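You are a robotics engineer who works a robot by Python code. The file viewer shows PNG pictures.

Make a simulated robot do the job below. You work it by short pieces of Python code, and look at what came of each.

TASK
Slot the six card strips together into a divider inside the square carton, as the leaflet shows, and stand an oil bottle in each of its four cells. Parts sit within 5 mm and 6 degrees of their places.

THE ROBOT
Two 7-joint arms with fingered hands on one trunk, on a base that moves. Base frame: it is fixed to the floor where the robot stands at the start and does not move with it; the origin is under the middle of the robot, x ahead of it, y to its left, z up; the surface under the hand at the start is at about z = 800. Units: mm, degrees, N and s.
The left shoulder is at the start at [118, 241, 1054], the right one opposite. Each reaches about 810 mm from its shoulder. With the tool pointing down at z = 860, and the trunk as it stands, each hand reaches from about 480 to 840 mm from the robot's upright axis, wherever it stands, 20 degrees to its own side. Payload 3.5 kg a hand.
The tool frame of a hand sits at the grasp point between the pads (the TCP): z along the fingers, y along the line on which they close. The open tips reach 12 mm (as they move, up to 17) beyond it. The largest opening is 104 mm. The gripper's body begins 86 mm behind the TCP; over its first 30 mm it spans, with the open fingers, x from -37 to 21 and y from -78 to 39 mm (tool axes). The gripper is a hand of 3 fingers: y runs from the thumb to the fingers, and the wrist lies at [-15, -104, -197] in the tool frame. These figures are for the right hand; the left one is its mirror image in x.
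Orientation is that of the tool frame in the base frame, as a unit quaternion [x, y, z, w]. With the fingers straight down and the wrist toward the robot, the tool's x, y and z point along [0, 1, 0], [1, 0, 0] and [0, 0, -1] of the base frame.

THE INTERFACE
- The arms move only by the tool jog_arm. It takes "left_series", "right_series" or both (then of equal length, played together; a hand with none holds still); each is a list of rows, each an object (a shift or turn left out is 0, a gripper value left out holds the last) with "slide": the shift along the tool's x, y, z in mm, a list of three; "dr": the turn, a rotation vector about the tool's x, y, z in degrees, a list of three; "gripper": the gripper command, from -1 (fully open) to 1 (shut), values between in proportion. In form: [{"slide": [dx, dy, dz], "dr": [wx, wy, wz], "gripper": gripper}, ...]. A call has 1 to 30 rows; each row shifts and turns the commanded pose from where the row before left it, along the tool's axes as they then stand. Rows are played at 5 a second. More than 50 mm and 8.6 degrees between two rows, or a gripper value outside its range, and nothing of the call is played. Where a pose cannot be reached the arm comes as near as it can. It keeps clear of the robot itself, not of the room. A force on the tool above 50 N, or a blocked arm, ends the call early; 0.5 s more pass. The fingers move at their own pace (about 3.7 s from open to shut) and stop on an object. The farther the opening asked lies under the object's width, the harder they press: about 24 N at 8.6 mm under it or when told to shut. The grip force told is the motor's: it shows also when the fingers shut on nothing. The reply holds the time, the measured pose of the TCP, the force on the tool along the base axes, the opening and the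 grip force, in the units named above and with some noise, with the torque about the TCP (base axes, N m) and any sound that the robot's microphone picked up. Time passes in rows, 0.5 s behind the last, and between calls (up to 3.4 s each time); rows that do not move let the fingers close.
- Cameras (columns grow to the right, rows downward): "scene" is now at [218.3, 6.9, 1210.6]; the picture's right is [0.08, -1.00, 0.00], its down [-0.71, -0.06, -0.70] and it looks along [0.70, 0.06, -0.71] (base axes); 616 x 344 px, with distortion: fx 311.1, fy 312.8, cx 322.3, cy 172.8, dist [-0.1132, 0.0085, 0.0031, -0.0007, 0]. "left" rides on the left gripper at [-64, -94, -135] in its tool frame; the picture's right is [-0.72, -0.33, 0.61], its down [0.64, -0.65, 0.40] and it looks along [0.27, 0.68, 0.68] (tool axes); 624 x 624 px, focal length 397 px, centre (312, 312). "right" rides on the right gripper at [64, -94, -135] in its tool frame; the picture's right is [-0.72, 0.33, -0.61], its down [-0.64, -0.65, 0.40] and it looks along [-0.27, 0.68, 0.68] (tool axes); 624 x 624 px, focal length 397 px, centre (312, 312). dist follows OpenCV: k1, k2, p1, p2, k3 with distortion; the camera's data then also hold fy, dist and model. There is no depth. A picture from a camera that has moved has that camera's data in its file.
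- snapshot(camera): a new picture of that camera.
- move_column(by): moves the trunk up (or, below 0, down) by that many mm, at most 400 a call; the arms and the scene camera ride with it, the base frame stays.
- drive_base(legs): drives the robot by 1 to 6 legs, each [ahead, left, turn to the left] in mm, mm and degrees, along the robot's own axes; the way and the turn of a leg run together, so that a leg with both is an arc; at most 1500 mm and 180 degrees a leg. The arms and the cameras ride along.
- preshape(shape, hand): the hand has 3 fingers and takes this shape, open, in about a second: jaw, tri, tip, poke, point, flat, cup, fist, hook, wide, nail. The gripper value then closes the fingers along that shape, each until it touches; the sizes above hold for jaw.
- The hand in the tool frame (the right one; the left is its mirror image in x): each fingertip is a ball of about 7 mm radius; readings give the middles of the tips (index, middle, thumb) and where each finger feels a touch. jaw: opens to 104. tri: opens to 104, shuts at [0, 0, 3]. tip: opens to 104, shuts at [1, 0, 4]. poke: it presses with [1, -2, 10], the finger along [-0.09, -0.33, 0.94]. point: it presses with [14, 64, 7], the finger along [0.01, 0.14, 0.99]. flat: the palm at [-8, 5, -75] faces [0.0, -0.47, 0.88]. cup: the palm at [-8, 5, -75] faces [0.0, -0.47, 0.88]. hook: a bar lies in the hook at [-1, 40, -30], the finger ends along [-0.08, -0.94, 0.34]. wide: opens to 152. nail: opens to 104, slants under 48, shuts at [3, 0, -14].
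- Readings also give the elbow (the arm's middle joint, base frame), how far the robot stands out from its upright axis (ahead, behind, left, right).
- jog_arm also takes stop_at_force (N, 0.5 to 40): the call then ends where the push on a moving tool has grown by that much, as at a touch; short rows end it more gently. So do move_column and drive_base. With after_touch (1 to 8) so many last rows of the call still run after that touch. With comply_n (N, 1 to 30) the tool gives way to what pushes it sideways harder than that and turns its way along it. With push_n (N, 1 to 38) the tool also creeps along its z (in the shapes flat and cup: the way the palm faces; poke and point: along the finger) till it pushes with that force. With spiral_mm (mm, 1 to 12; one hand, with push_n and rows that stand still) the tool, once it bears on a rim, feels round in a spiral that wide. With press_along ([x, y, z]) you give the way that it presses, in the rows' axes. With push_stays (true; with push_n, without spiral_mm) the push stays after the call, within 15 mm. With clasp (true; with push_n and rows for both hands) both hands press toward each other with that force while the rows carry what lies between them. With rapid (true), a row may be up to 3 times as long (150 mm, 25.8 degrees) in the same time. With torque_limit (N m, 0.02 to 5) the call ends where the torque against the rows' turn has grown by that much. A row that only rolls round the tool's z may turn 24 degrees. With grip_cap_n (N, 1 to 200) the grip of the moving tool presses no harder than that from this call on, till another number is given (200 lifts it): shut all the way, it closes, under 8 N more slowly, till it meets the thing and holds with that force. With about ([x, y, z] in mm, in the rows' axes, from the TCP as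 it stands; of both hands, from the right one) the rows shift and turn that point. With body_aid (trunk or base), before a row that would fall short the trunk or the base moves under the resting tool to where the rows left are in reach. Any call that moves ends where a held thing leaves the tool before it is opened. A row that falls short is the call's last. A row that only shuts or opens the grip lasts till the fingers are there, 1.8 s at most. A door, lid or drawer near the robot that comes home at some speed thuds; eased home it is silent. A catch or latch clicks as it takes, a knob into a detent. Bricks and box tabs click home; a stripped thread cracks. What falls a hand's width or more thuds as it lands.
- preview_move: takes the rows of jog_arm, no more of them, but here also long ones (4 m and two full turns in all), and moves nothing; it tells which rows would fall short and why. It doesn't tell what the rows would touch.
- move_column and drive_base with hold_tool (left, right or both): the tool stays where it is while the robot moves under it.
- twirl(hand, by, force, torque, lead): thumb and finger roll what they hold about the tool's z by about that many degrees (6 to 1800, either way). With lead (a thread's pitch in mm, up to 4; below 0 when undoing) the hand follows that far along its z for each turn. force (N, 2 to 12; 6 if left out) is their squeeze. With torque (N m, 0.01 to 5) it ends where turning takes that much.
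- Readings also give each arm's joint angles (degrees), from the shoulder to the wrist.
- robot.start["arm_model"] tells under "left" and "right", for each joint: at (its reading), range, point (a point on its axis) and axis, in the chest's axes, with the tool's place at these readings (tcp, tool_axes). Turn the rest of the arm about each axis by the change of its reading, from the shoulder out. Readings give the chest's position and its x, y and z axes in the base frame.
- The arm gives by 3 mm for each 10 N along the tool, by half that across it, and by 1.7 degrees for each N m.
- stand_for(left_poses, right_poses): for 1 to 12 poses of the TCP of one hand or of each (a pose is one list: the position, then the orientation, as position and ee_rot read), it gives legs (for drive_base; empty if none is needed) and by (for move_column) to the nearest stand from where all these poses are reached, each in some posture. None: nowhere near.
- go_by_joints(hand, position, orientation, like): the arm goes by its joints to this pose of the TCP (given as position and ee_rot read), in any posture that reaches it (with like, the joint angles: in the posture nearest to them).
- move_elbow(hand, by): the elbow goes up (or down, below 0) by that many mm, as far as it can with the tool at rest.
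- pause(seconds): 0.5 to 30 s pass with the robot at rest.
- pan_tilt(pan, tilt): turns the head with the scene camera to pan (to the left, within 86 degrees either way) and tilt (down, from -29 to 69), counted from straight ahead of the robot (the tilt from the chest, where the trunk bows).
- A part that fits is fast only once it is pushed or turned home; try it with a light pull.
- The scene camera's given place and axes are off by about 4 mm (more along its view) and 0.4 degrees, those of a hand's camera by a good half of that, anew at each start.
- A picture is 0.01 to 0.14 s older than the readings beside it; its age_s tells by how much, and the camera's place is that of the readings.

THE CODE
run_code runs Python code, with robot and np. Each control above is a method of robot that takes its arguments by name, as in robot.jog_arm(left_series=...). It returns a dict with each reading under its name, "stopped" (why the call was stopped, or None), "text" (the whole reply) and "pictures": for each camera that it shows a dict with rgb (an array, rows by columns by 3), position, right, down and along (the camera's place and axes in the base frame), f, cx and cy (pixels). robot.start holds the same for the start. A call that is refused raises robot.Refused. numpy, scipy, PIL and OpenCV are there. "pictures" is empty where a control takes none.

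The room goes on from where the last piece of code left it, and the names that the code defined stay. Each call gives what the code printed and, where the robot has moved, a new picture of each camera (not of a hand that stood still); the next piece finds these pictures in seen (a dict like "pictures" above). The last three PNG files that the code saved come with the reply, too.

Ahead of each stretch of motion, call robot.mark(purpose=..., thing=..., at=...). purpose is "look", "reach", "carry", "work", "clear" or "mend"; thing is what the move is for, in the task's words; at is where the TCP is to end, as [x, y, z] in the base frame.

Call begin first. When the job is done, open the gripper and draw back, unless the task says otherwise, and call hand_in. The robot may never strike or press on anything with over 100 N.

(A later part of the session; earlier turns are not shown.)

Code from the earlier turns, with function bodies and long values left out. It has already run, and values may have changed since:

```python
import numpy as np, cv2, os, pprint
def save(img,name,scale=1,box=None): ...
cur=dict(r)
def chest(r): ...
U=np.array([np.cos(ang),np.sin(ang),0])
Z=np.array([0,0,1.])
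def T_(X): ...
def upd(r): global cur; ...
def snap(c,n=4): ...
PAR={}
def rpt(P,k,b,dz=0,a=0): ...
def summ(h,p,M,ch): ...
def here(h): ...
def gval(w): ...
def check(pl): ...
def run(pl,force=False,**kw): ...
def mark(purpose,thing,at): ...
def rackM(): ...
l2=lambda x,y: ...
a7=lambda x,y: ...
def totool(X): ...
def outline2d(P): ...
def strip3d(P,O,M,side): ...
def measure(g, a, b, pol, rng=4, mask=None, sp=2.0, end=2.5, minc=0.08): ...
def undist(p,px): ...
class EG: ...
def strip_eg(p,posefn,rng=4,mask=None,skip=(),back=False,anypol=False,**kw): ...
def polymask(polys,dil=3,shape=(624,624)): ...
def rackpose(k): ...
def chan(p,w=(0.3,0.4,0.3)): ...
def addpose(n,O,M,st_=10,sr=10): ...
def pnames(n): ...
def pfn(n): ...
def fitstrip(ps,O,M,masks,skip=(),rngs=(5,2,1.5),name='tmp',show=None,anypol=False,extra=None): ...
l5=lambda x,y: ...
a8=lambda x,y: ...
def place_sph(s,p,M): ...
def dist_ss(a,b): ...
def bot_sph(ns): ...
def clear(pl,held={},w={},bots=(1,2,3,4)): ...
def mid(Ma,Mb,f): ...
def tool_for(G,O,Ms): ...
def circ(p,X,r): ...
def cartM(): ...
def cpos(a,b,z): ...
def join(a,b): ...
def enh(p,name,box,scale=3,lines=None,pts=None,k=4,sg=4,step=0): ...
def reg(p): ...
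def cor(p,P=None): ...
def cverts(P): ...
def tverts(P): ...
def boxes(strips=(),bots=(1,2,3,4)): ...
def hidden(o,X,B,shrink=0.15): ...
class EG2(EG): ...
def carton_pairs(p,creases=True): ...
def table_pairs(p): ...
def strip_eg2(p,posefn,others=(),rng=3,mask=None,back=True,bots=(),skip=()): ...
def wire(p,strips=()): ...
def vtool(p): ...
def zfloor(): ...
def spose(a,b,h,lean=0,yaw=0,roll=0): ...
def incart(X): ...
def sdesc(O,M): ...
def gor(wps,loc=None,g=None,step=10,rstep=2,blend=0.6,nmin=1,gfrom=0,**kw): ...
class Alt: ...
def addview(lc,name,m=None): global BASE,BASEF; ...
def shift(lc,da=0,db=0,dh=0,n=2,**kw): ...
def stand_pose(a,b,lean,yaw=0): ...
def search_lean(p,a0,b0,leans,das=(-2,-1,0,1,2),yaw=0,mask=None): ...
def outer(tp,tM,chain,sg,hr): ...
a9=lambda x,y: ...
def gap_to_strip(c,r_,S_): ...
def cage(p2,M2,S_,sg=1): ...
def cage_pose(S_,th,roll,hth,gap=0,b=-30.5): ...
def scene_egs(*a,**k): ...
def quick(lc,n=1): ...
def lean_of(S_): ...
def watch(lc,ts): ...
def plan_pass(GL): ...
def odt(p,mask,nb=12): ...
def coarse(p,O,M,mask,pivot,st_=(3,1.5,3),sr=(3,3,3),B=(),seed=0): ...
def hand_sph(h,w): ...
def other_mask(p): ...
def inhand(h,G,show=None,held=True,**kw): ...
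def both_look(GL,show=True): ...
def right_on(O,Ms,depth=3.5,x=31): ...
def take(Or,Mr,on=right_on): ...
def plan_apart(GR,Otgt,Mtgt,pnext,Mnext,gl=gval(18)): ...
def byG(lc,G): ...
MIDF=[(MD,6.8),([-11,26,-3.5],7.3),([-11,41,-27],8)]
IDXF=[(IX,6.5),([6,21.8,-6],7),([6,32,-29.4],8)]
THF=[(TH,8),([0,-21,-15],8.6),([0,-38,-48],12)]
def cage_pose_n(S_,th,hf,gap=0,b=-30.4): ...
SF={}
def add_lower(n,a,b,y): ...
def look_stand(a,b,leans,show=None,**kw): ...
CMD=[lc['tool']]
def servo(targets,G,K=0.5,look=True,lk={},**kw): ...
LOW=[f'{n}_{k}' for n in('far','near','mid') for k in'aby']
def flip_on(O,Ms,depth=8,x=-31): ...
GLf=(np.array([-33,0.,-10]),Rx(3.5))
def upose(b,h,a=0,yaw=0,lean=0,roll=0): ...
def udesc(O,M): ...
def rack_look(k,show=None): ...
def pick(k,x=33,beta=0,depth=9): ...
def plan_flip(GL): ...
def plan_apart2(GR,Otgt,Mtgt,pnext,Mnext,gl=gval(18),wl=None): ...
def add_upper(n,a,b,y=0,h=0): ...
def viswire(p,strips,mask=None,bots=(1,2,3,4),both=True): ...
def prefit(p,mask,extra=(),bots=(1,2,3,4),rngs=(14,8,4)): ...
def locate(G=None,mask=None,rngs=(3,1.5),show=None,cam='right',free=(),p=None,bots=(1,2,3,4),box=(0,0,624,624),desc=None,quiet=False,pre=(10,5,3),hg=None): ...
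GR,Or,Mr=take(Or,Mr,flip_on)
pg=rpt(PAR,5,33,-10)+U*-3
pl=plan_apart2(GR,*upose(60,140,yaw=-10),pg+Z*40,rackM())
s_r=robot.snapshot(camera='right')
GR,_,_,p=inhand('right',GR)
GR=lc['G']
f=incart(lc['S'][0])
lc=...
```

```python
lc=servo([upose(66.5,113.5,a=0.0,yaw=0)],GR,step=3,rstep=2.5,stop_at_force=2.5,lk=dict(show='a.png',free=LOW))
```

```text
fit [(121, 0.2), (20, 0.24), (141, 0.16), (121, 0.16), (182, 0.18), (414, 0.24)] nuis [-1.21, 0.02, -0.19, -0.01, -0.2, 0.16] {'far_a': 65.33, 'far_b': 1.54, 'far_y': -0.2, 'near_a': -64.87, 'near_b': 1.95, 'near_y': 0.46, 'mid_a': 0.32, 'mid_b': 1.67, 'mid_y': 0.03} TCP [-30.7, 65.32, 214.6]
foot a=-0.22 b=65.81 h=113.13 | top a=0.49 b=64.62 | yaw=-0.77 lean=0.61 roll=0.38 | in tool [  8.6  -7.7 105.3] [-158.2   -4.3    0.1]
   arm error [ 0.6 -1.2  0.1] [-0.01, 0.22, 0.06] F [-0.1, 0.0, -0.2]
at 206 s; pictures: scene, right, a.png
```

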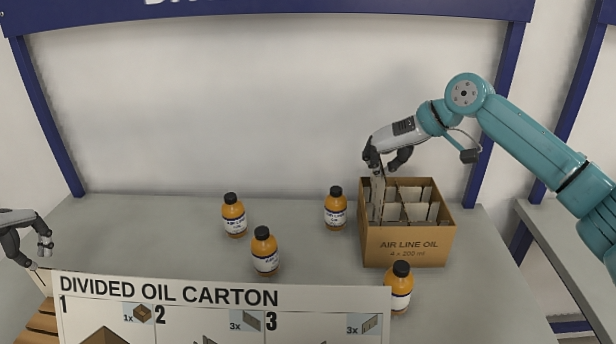

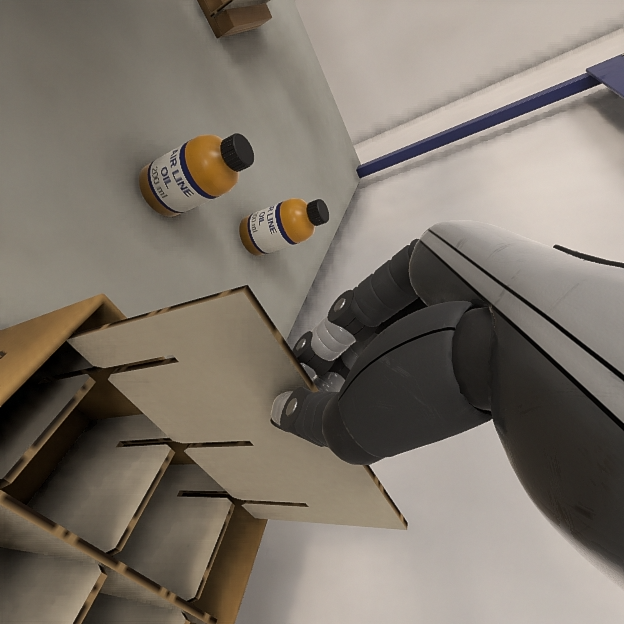

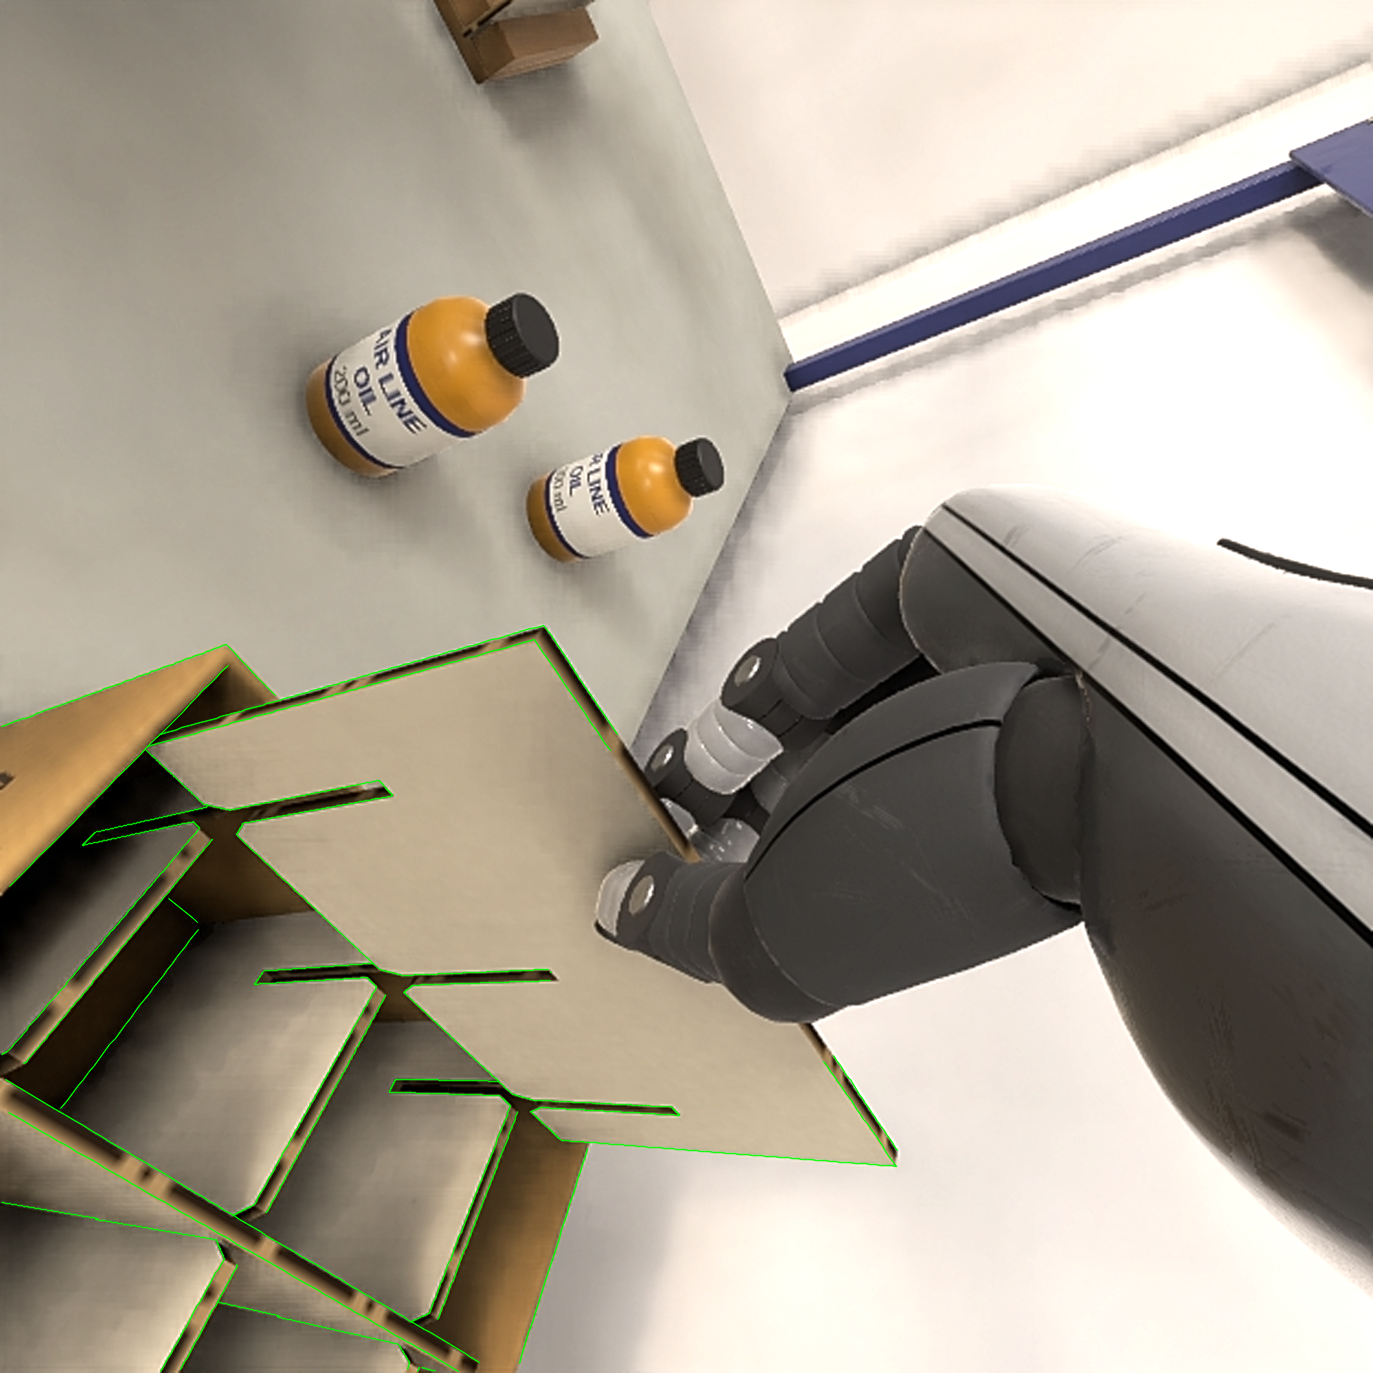

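```python
GR=lc['G']
lc=servo([upose(66.6,108,a=0.1,yaw=-0.15),upose(66.6,88,a=0.1,yaw=-0.15)],GR,step=2.5,rstep=1,stop_at_force=2.5,lk=dict(show='a.png'))
```

```text
fit [(145, 0.24), (9, 0.16), (136, 0.16), (130, 0.18), (168, 0.18), (347, 0.24)] nuis [-0.88, 0.27, -1.32, -0.15, -0.02, 0.04] {} TCP [-31.21, 67.74, 189.36]
foot a=0.34 b=67.66 h=88.05 | top a=0.01 b=67.54 | yaw=-0.25 lean=0.07 roll=-0.17 | in tool [  8.5  -7.6 105.5] [-158.2   -4.3    0. ]
   arm error [-0.2  0.9  0.1] [-0.03, -0.14, 0.06] F [-1.0, -0.5, -0.7]
at 209 s; pictures: scene, right, a.png
```

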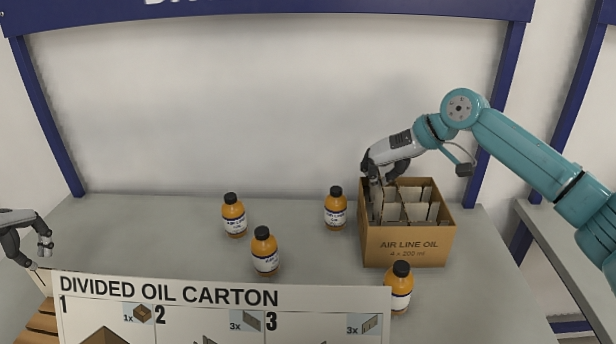

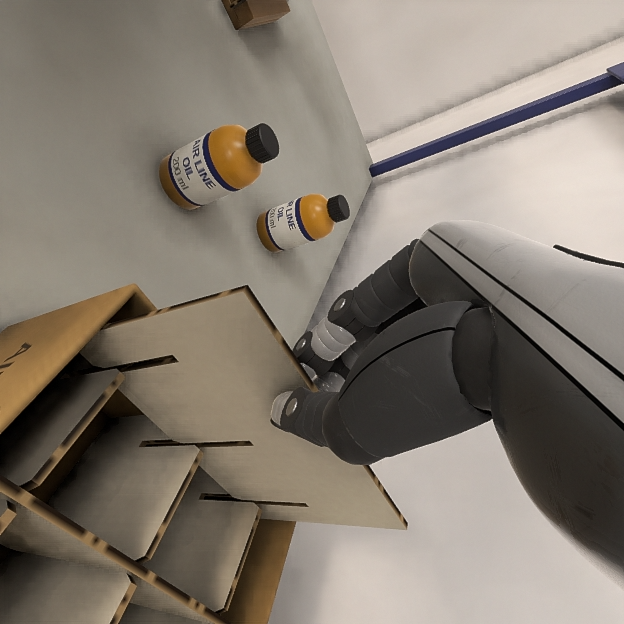

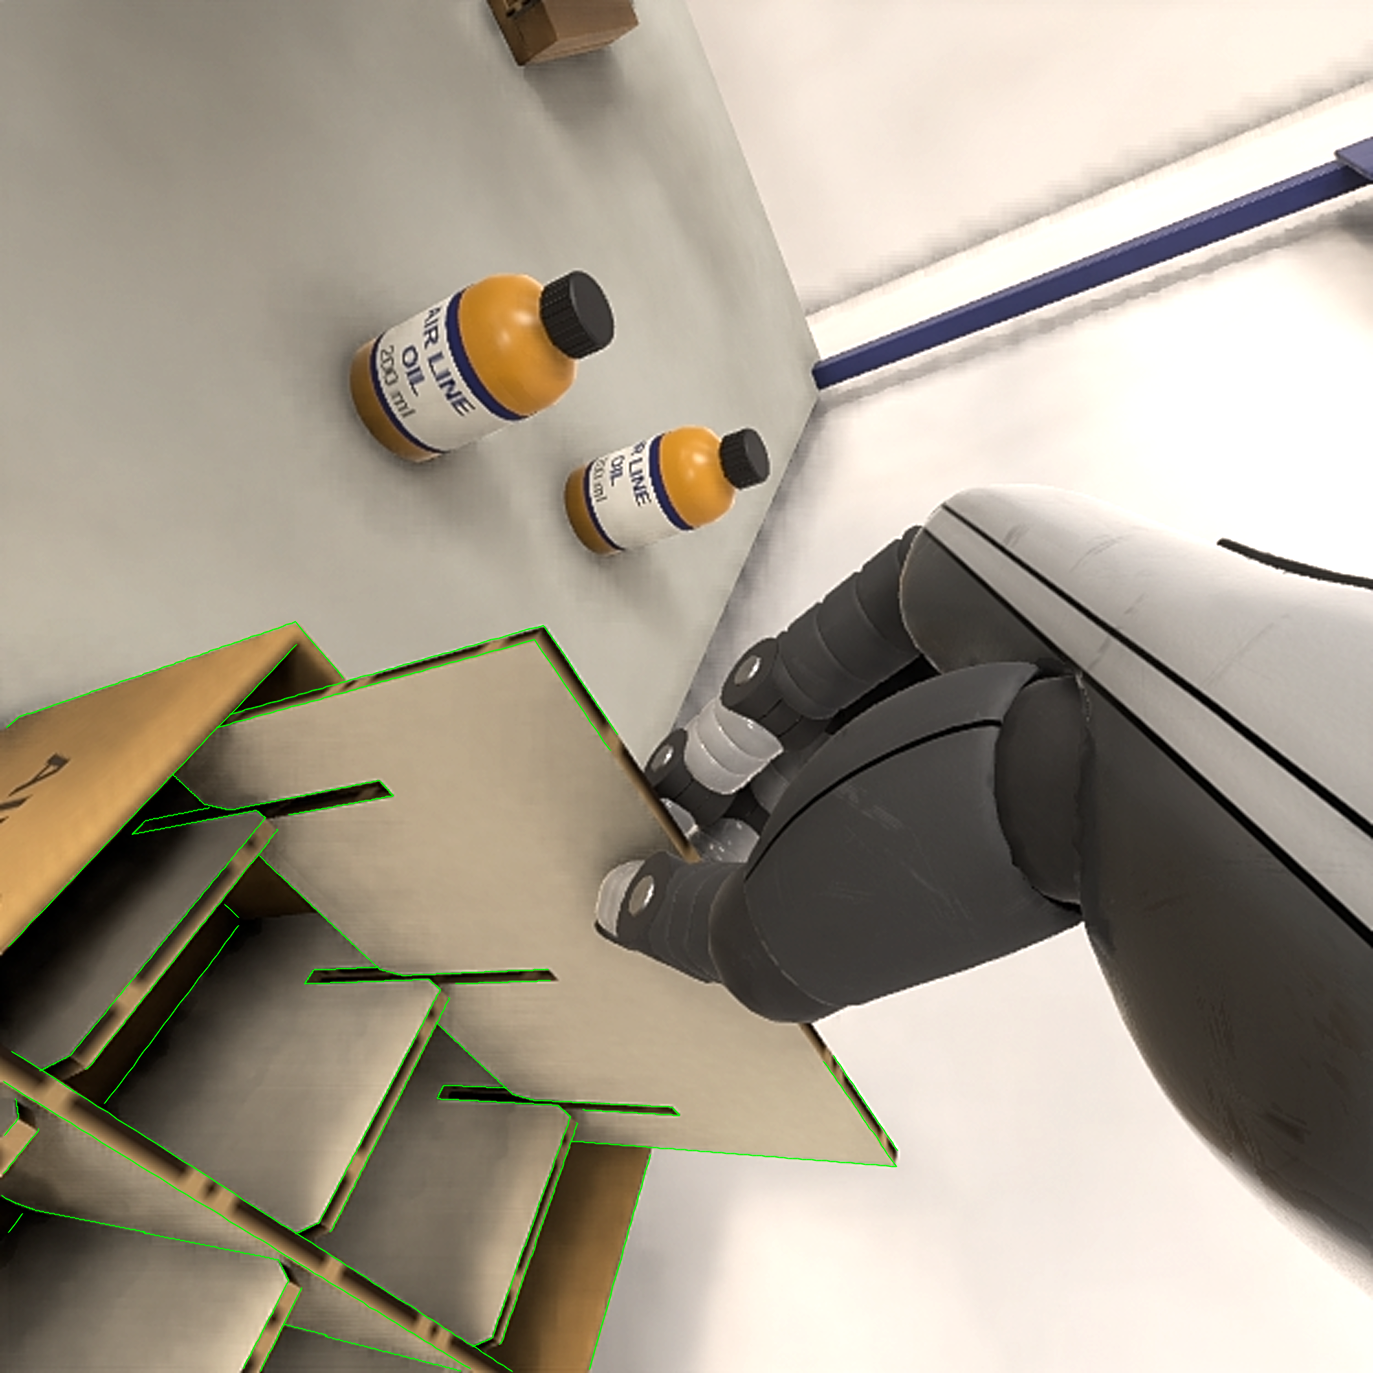

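```python
def hand_dense(h,w):
    s=hand_sph(h,w); out=[s[17:]]
    for ch in(s[0:6],s[6:12],s[12:18]):
        for a,b in zip(ch[:-1],ch[1:]): out.append(a+np.linspace(0,1,8)[:,None]*(b-a))
    return np.vstack(out)
def box_gap(S_,B):
    out=[]
    for c,M,hs in B:
        d=np.abs((S_[:,:3]-c)@M)-np.array(hs); out.append(float((np.linalg.norm(np.maximum(d,0),axis=1)+np.minimum(d.max(1),0)-S_[:,3]).min()))
    return np.round(out,1)
def gaps(tp,tM,w,h='right'):
    B=boxes([f(PAR) for f in SF.values()],()); B=B[:4]+B[6:6+len(SF)]
    return dict(zip(['wa-','wb-','wa+','wb+']+list(SF),box_gap(place_sph(hand_dense(h,w),tp,tM),B).tolist()))
for b in(66.6,-63.4):
  for h in(30,25,20,15,10,5,0):
    tp,tM=tool_for(GR,*upose(b,h)); print(b,h,gaps(tp,tM,1),gaps(tp,tM,12)['wb+' if b>0 else 'wb-'])
print(MIDF,IDXF,THF)
```

```text
66.6 30 {'wa-': 45.8, 'wb-': 105.0, 'wa+': 103.1, 'wb+': 7.9, 'far': 78.4, 'near': 24.2, 'mid': 21.2, 'xm': 47.3} 4.5
66.6 25 {'wa-': 43.8, 'wb-': 100.8, 'wa+': 102.7, 'wb+': 4.1, 'far': 77.2, 'near': 22.1, 'mid': 17.5, 'xm': 44.4} 0.7
66.6 20 {'wa-': 41.7, 'wb-': 96.7, 'wa+': 102.4, 'wb+': 0.5, 'far': 76.4, 'near': 20.1, 'mid': 14.4, 'xm': 41.4} -2.9
66.6 15 {'wa-': 39.5, 'wb-': 92.6, 'wa+': 102.4, 'wb+': -2.4, 'far': 75.8, 'near': 18.1, 'mid': 12.1, 'xm': 38.4} -6.4
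66.6 10 {'wa-': 37.4, 'wb-': 88.6, 'wa+': 102.4, 'wb+': -6.4, 'far': 75.6, 'near': 16.1, 'mid': 10.9, 'xm': 35.3} -8.6
66.6 5 {'wa-': 35.0, 'wb-': 84.7, 'wa+': 102.4, 'wb+': -9.2, 'far': 75.5, 'near': 14.1, 'mid': 10.8, 'xm': 31.9} -9.4
66.6 0 {'wa-': 32.7, 'wb-': 80.8, 'wa+': 102.4, 'wb+': -9.2, 'far': 75.5, 'near': 12.1, 'mid': 10.8, 'xm': 28.6} -9.4
-63.4 30 {'wa-': 45.8, 'wb-': 12.8, 'wa+': 103.1, 'wb+': 115.8, 'far': 78.8, 'near': 25.2, 'mid': 21.1, 'xm': 41.9} 8.3
-63.4 25 {'wa-': 43.8, 'wb-': 9.7, 'wa+': 102.7, 'wb+': 114.0, 'far': 77.7, 'near': 23.0, 'mid': 17.5, 'xm': 39.0} 5.2
-63.4 20 {'wa-': 41.7, 'wb-': 6.6, 'wa+': 102.4, 'wb+': 112.4, 'far': 76.8, 'near': 21.1, 'mid': 14.3, 'xm': 36.5} 2.0
-63.4 15 {'wa-': 39.5, 'wb-': 3.5, 'wa+': 102.4, 'wb+': 110.9, 'far': 76.3, 'near': 19.1, 'mid': 12.0, 'xm': 34.0} -1.0
-63.4 10 {'wa-': 37.4, 'wb-': 0.5, 'wa+': 102.4, 'wb+': 109.7, 'far': 76.0, 'near': 17.1, 'mid': 10.8, 'xm': 31.6} -4.2
-63.4 5 {'wa-': 35.0, 'wb-': -2.5, 'wa+': 102.4, 'wb+': 108.6, 'far': 76.0, 'near': 15.1, 'mid': 10.7, 'xm': 29.1} -6.8
-63.4 0 {'wa-': 32.7, 'wb-': -5.3, 'wa+': 102.4, 'wb+': 107.8, 'far': 76.0, 'near': 13.0, 'mid': 10.7, 'xm': 26.5} -9.2
[(array([-10.7,  11. ,   3.7]), 6.8), ([-11, 26, -3.5], 7.3), ([-11, 41, -27], 8)] [(array([ 6. , 10.7,  4. ]), 6.5), ([6, 21.8, -6], 7), ([6, 32, -29.4], 8)] [(array([  0. , -12.7,   3. ]), 8), ([0, -21, -15], 8.6), ([0, -38, -48], 12)]
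at 209 s; pictures: none, as the robot has not moved
```

```python
GR=lc['G']
lc=servo([upose(66.6,26,a=0.1,yaw=-0.15)],GR,step=5,rstep=1,stop_at_force=3,lk=dict(show='a.png'))
print(gaps(*lc['tool'],1),gaps(*lc['tool'],9)['wb+'])
A=snap('scene'); save(A['rgb'],'b.png',6,(330,130,500,290))
```

```text
fit [(188, 0.38), (3, 0.58), (76, 0.24), (206, 0.17), (114, 0.24), (67, 0.32)] nuis [-1.17, -0.61, -1.03, -0.07, 0.06, 0.27] {} TCP [-30.24, 67.26, 126.53]
foot a=12.56 b=71.87 h=19.53 | top a=6.87 b=74.61 | yaw=-3.69 lean=-1.23 roll=-3.04 | in tool [  0.3  -3.4 115.3] [-161.1   -5.9   -3. ]
   arm error [ 0.9  0.5 -0.9] [-0.08, -0.18, 0.29] F [1.1, -0.1, -0.4]
{'wa-': 44.8, 'wb-': 100.9, 'wa+': 101.7, 'wb+': 4.0, 'far': 76.4, 'near': 23.1, 'mid': 17.0, 'xm': 44.8} 1.6
at 212 s; pictures: scene, right, a.png, b.png
```

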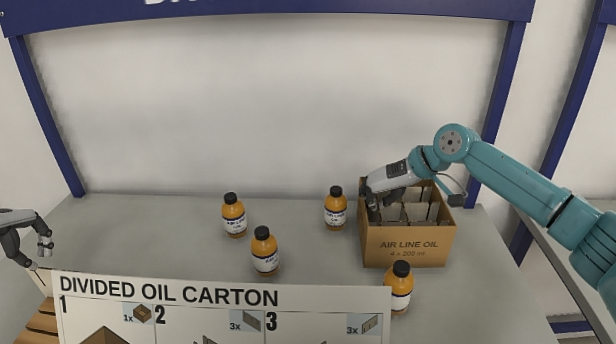

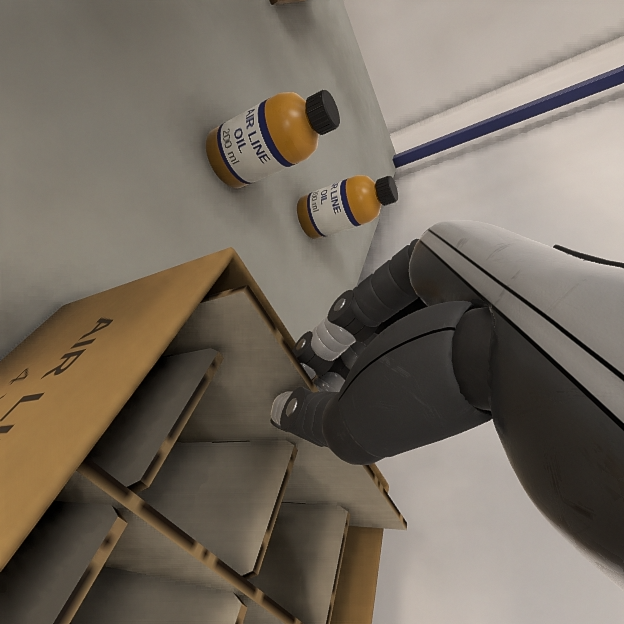

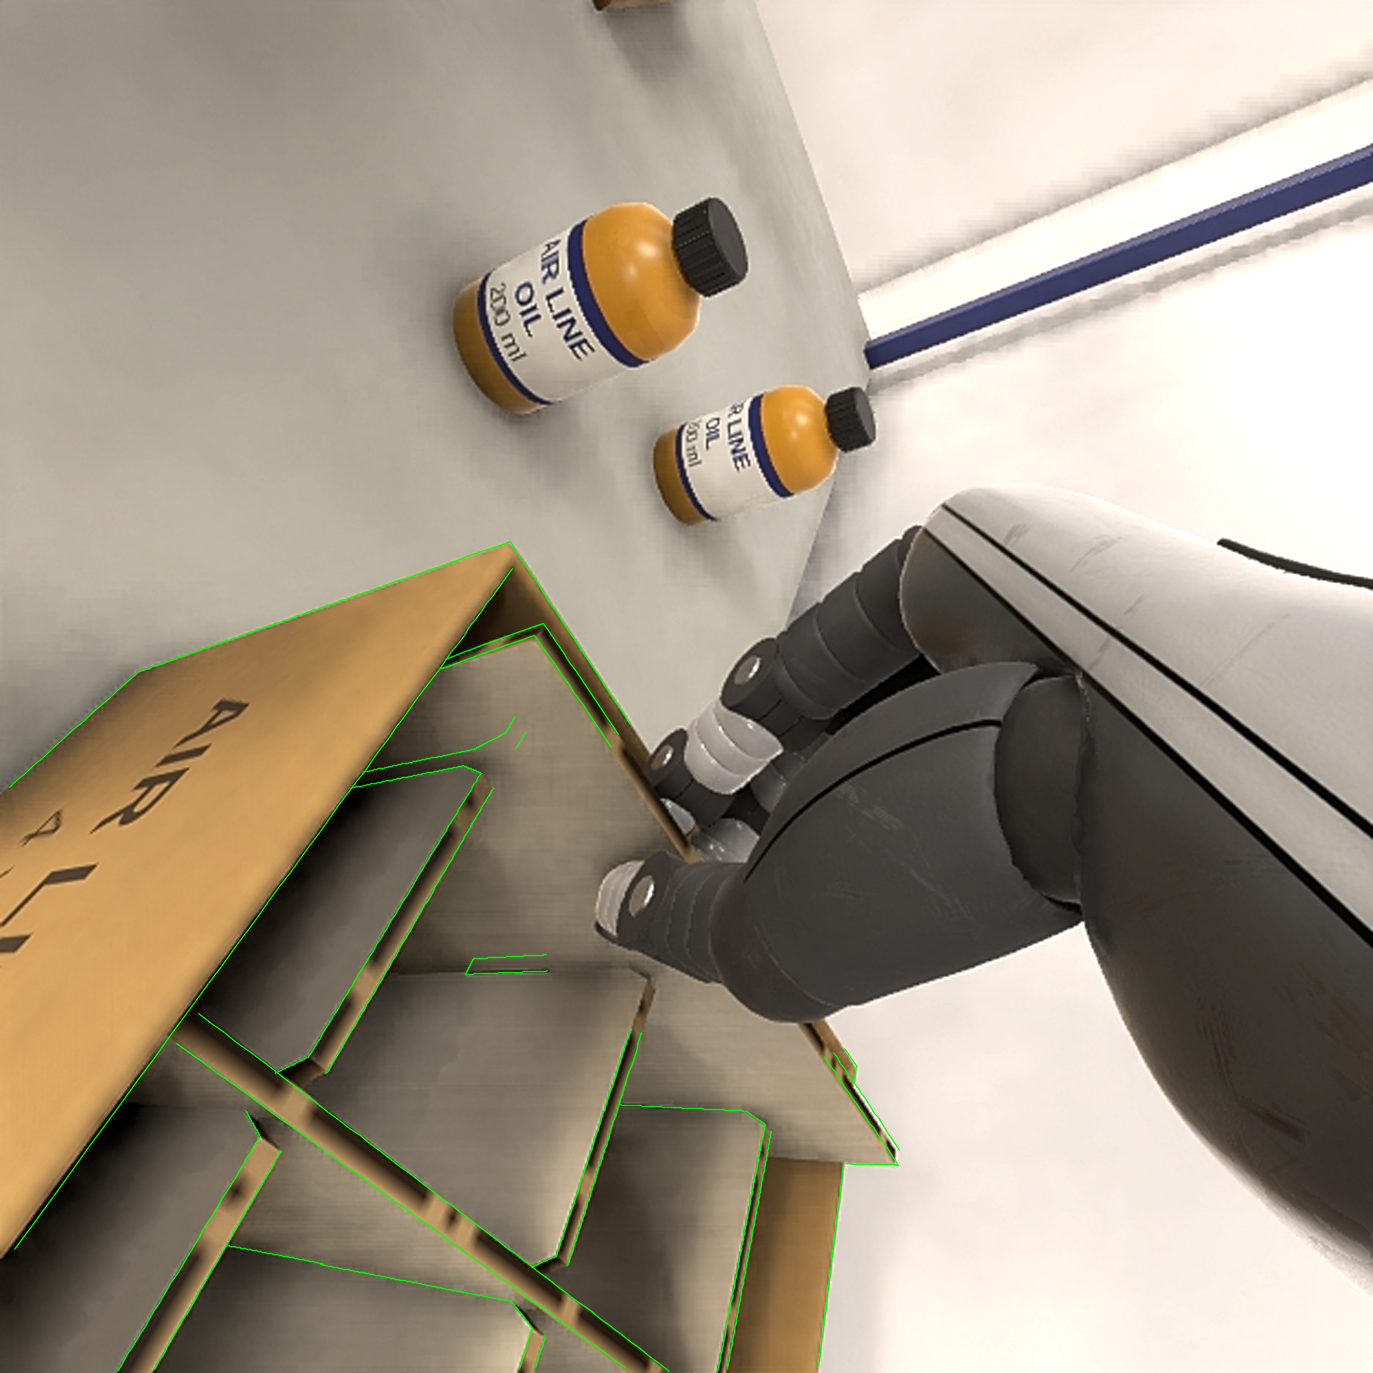

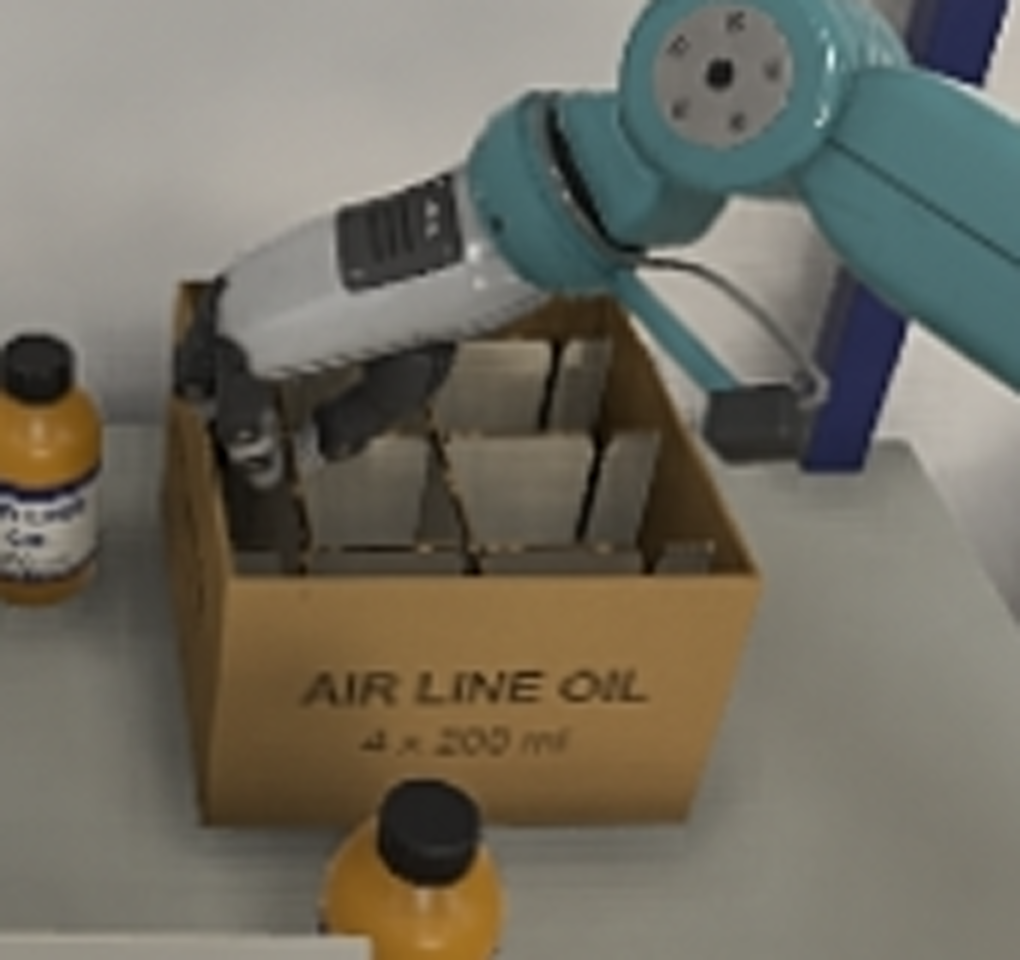

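```python
tp,tM=here('right'); mark('clear','card strip',tp+Z*15)
r=upd(robot.jog_arm(right_series=[{'gripper':gval(8.5)}]*2)); print(r['text'])
add_upper('xl',0.15,66.6,0)
P_=snap('right'); lc=locate(p=P_,show='a.png',free=LOW)
```

```text
t: 213.4
left_position: [758.4, 489.6, 949.6]
left_ee_rot: [0.83, 0.558, 0.001, 0.002]
left_contact_force: [0.0, -0.8, -0.7]
left_mean force: [0.05, 0.08, 0.02]
left_ft_torque: [-0.02, 0.0, -0.01]
left_grip_width: 17.9
left_grasp_force: 0.2
left_shape: jaw
left_fingertips: [[-6.2, 16.4, 3.8], [11.4, 16.1, 4.1], [0.4, -17.0, 2.6]]
left_joint angles: [88.8, 45.6, -77.5, 58.8, 88.7, -54.4, -12.1]
left_elbow: [383.4, 573.4, 1145.8]
right_position: [713.7, -183.0, 930.7]
right_ee_rot: [0.184, 0.964, 0.002, 0.195]
right_contact_force: [0.5, 0.5, -0.5]
right_mean force: [-0.12, 0.03, -0.03]
right_ft_torque: [0.0, 0.0, 0.01]
right_grip_width: 8.0
right_grasp_force: 0.0
right_shape: jaw
right_fingertips: [[6.7, 10.9, 3.6], [-11.3, 10.4, 2.5], [-0.7, -12.5, 3.3]]
right_joint angles: [65.4, 51.0, -48.3, 76.1, 90.9, -58.7, -65.3]
right_elbow: [342.8, -323.1, 1083.1]
right joints allow a turn about the tool's z of: [250.0, -90.0]
trunk travel left (down, up): [-275.0, 479.0]
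robot x, y, heading: [82.3, 140.3, 0.2]
stands out: [730.0, 240.0, 503.0, 534.0]
chest position: [139.5, 138.4, 1180.6]
chest axes: [[0.9889, 0.0, -0.1486], [0.0, 1.0, 0.0], [0.1486, 0.0, 0.9889]]
head pan, tilt: [-20.0, 32.0]
fit [(283, 0.22), (3, 0.13), (77, 0.19), (234, 0.18), (118, 0.2)] nuis [-1.31, 0.26, -1.28, 0.23, 0.07, 0.2] {'far_a': 64.93, 'far_b': 1.83, 'far_y': 0.21, 'near_a': -65.59, 'near_b': 1.78, 'near_y': 0.28, 'mid_a': 0.22, 'mid_b': 1.9, 'mid_y': 0.16} TCP [-30.39, 67.13, 126.69]
at 213 s; pictures: scene, right, a.png
```

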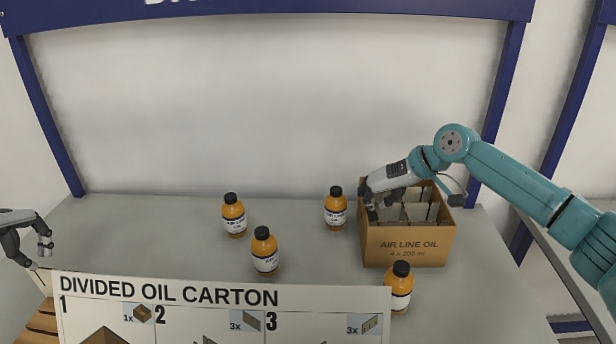

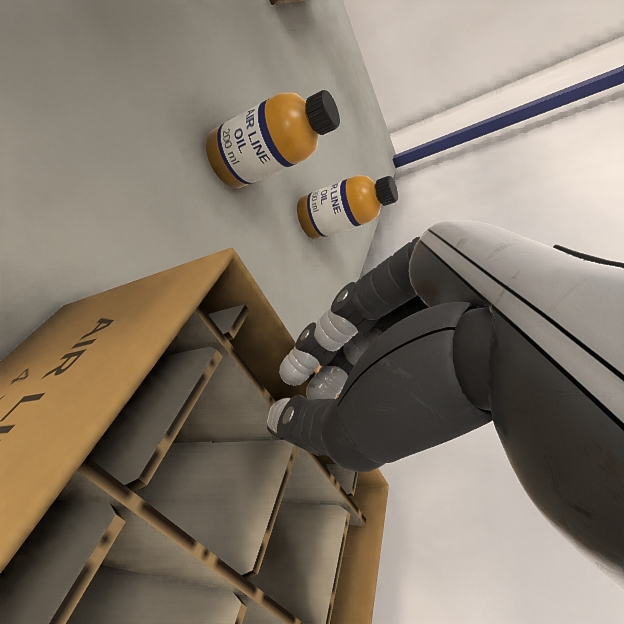

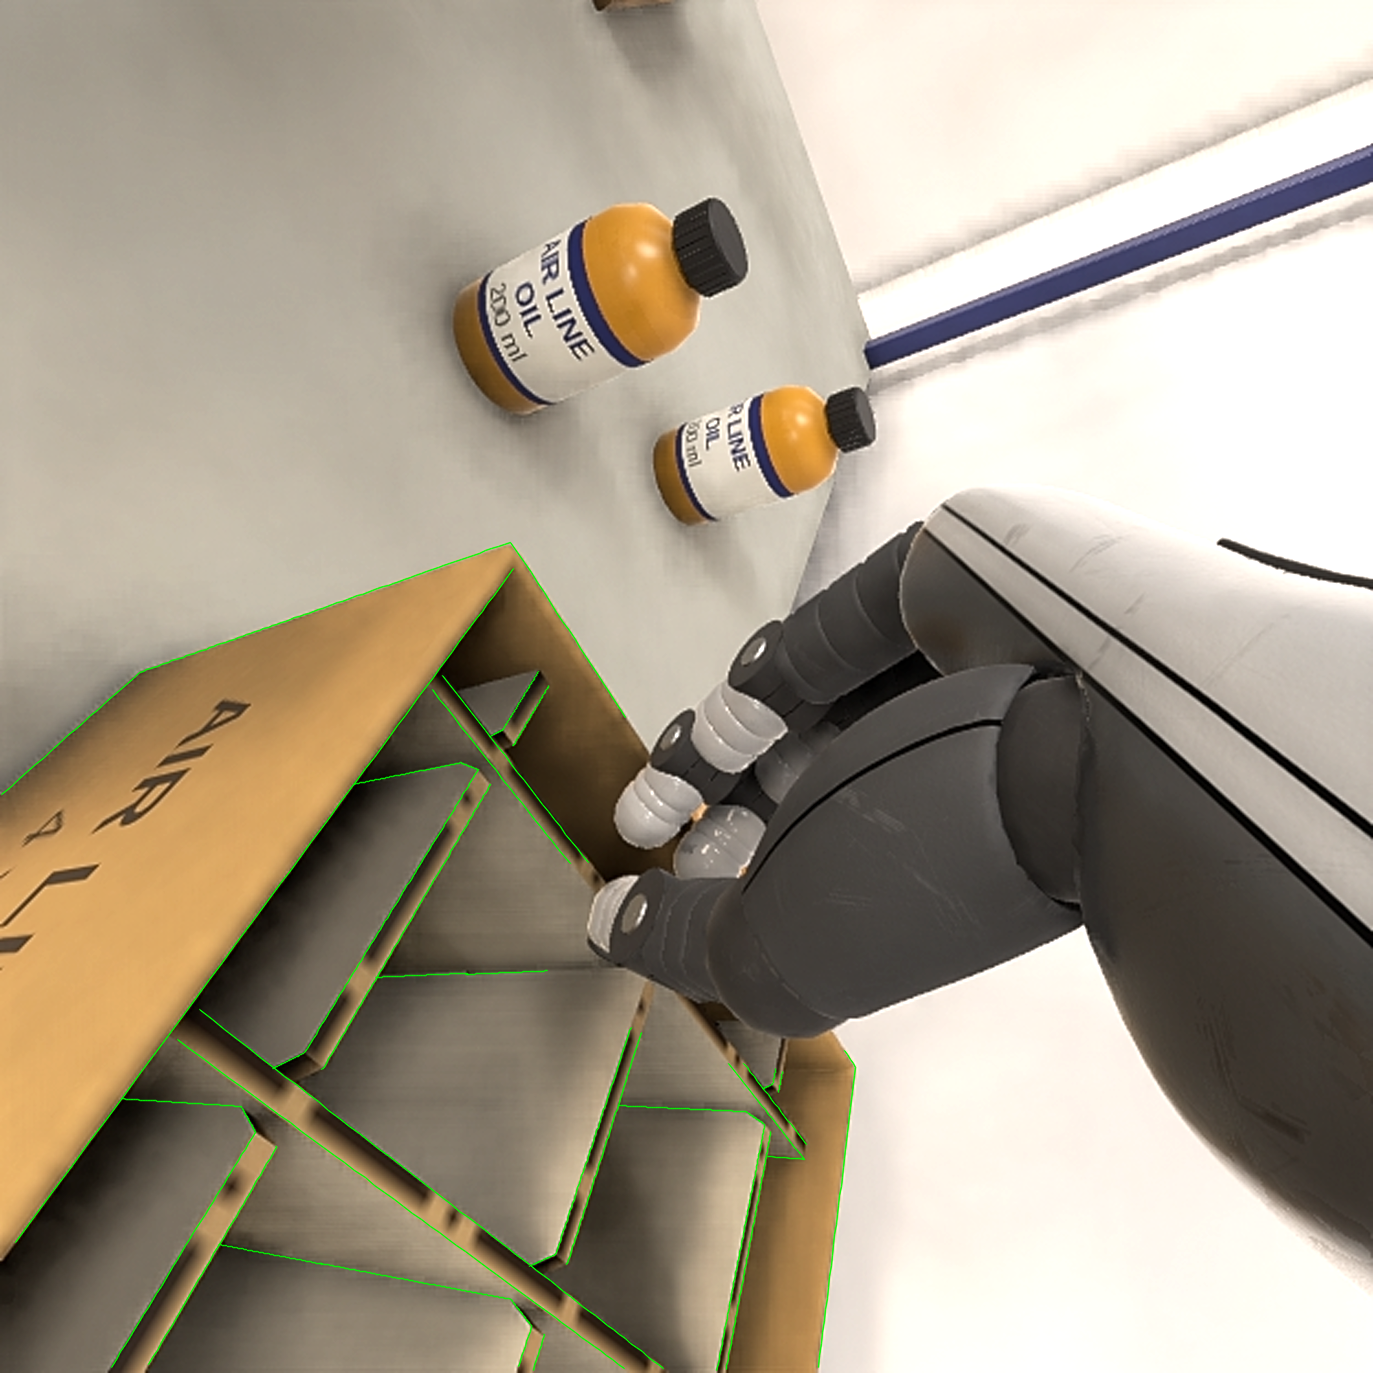

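```python
pick(5)
pl=plan_flip(GLf); clear(pl,held={'left':GLf},w={'left':4,'right':9}); ok=check(pl); print(ok)
assert ok[0]
mark('carry','card strip',pl[1]['left'][-1][0]); r=run(pl)
print(cur['left_grasp_force'],cur.get('left_touch'))
GL,GR,Or,Mr=both_look(GLf)
```

```text
coarse [ 0.5 -2.   0.4  0.1  0.1  0.1] score 0.06
rms 0.42 tmp_t0=0.00(0.03) tmp_t1=-0.12(0.05) tmp_t2=0.58(0.09) tmp_r0=-0.13(0.06) tmp_r1=-0.08(0.03) tmp_r2=-0.06(0.02)
n [308]
vs model [ 0.5 -2.1  1. ] [-0.1  0.   0. ]
coarse [-0.2 -1.  -0.6 -0.  -0.1  0.1] score 0.06
rms 0.34 tmp_t0=-0.01(0.02) tmp_t1=0.11(0.05) tmp_t2=0.29(0.07) tmp_r0=0.05(0.05) tmp_r1=-0.01(0.03) tmp_r2=-0.00(0.02)
n [328]
vs model [-0.2 -0.9 -0.3] [ 0.  -0.1  0.1]
trim [-0.7  1.2  2.7]
0.0 11.1 [[-6.2, 0.1, 5.0], [11.0, -0.4, 3.7], [0.0, -4.0, 4.3]] [0.7, 0.2, -0.3]
26 rows {'leftobj-leaf': (67, 11), 'right-carton': (5, 0), 'leftobj-right': (28, 25)}
(True, ['every row is in reach'])
11.7 [[-7.0, 1.3, 3.9], [10.0, 0.3, 4.3], [-0.3, -3.2, 3.2]]
coarse [-0.3  0.4 -0.2 -2.6 -2.9 -1.3] score 0.06
left n 442 rms 0.25 strip in tool [-32.8   0.8 -11.6] [-2.8  0.9 -1.5] TCP in strip [33.4  0.2  9.9]
coarse [ 1.  -2.8 -0.3  0.3 -0.2 -0.4] score 0.10
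right n 383 rms 0.16 strip in tool [ 17.7 -14.9 149. ] [-162.6   -6.8    0.1] TCP in strip [-27.7  -2.5 148.2]
left vs right [ 1.  -2.7 -0.1] [ 0.3 -0.2 -0.3]
at 222 s; pictures: scene, right, left, a.png, b.png
```

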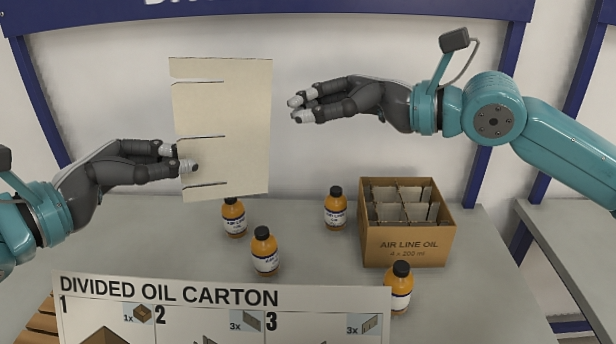

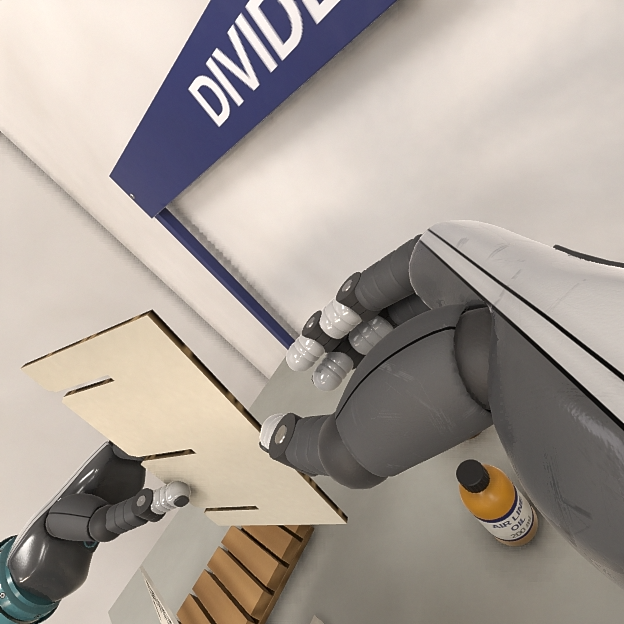

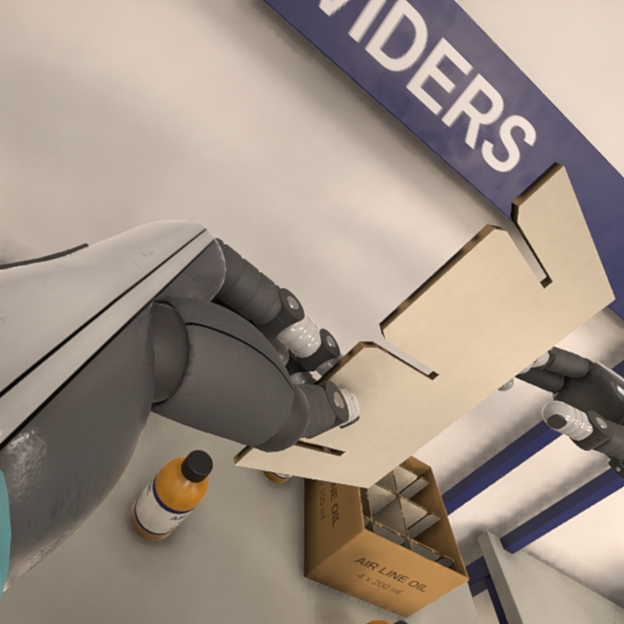

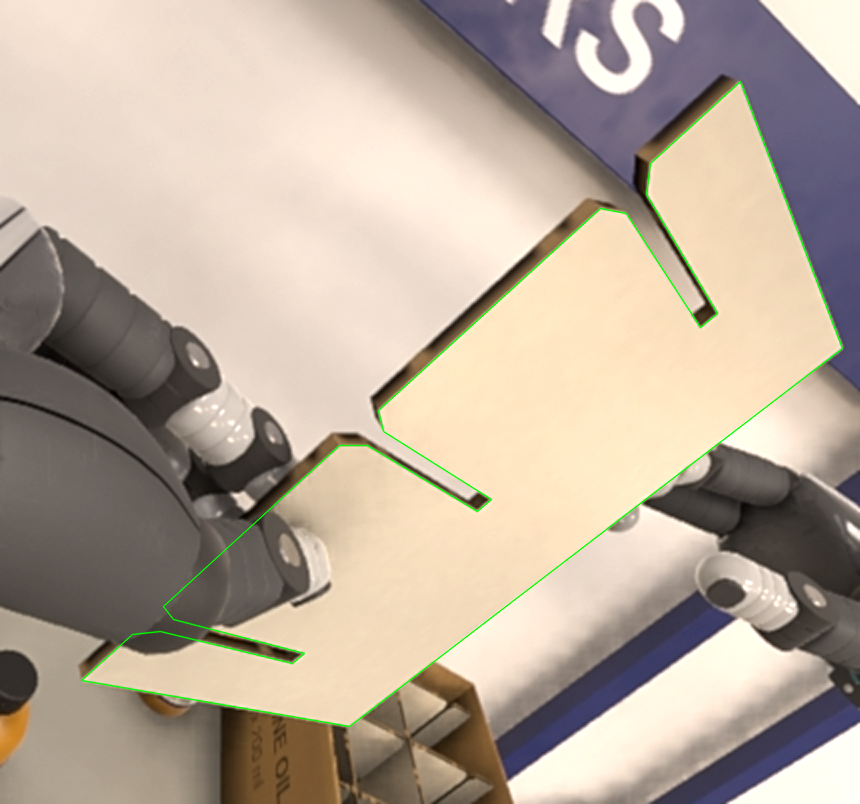

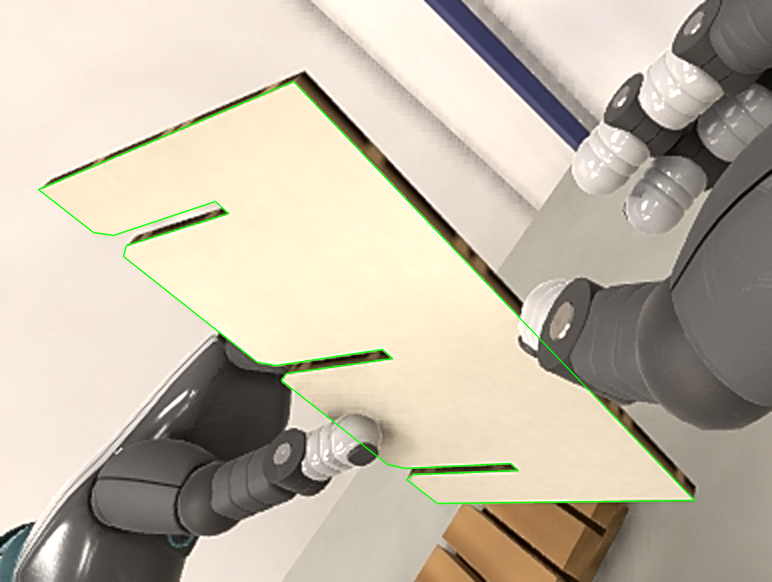

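```python
GR,Or,Mr=take(Or,Mr,flip_on)
pl0,Ml0=here('left'); print(T_(pl0),T_(pl0+Ml0@[15,-104,-197]),T_(cur['left_elbow']))
pk=pl0-Ml0[:,2]*90+Z*15
pl=plan_apart2(GR,*upose(-57,138,a=3,yaw=-10),pk,Ml0,wl=[(pk,Ml0)])
clear(pl,held={'right':GR},w={'left':18,'right':4}); print(check(pl))
for hh,yw in((138,-10),(116,-11),(113,0),(20,0)): print(summ('right',*tool_for(GR,*upose(-63,hh,yaw=yw)),chest(cur)))
```

```text
coarse [-1.1  2.6  0.5 -0.1 -0.1 -0. ] score 0.17
right n 353 rms 0.17 strip in tool [  7.2  -7.2 106.2] [-160.4   -4.3    1.2] TCP in strip [-28.9   0.1 102.7]
trim [ 2.1  0.2 -0.4]
7.4 [[6.0, 0.0, 5.0], [-11.1, 1.2, 3.8], [-0.2, -4.1, 3.5]] [0.3, -0.5, 1.7]
coarse [ 0.8 -0.4 -0.7  0.6 -0.5 -0.3] score 0.16
right n 353 rms 0.17 strip in tool [  5.9  -6.9 107.2] [-160.7   -3.7    1. ] TCP in strip [-29.9   0.7 103.3]
[ 506.2  364.  1170.2] [ 330.3  500.1 1189.9] [ 127.2  682.9 1117.9]
25 rows {'rightobj-carton': (15, 24), 'rightobj-wall': (45, 24), 'left-rightobj': (7, 0)}
(True, ['every row is in reach'])
d492[-160,155]
d488[-155,155]
d512[-155,160]
d516[-150,165]
at 225 s; pictures: scene, right
```

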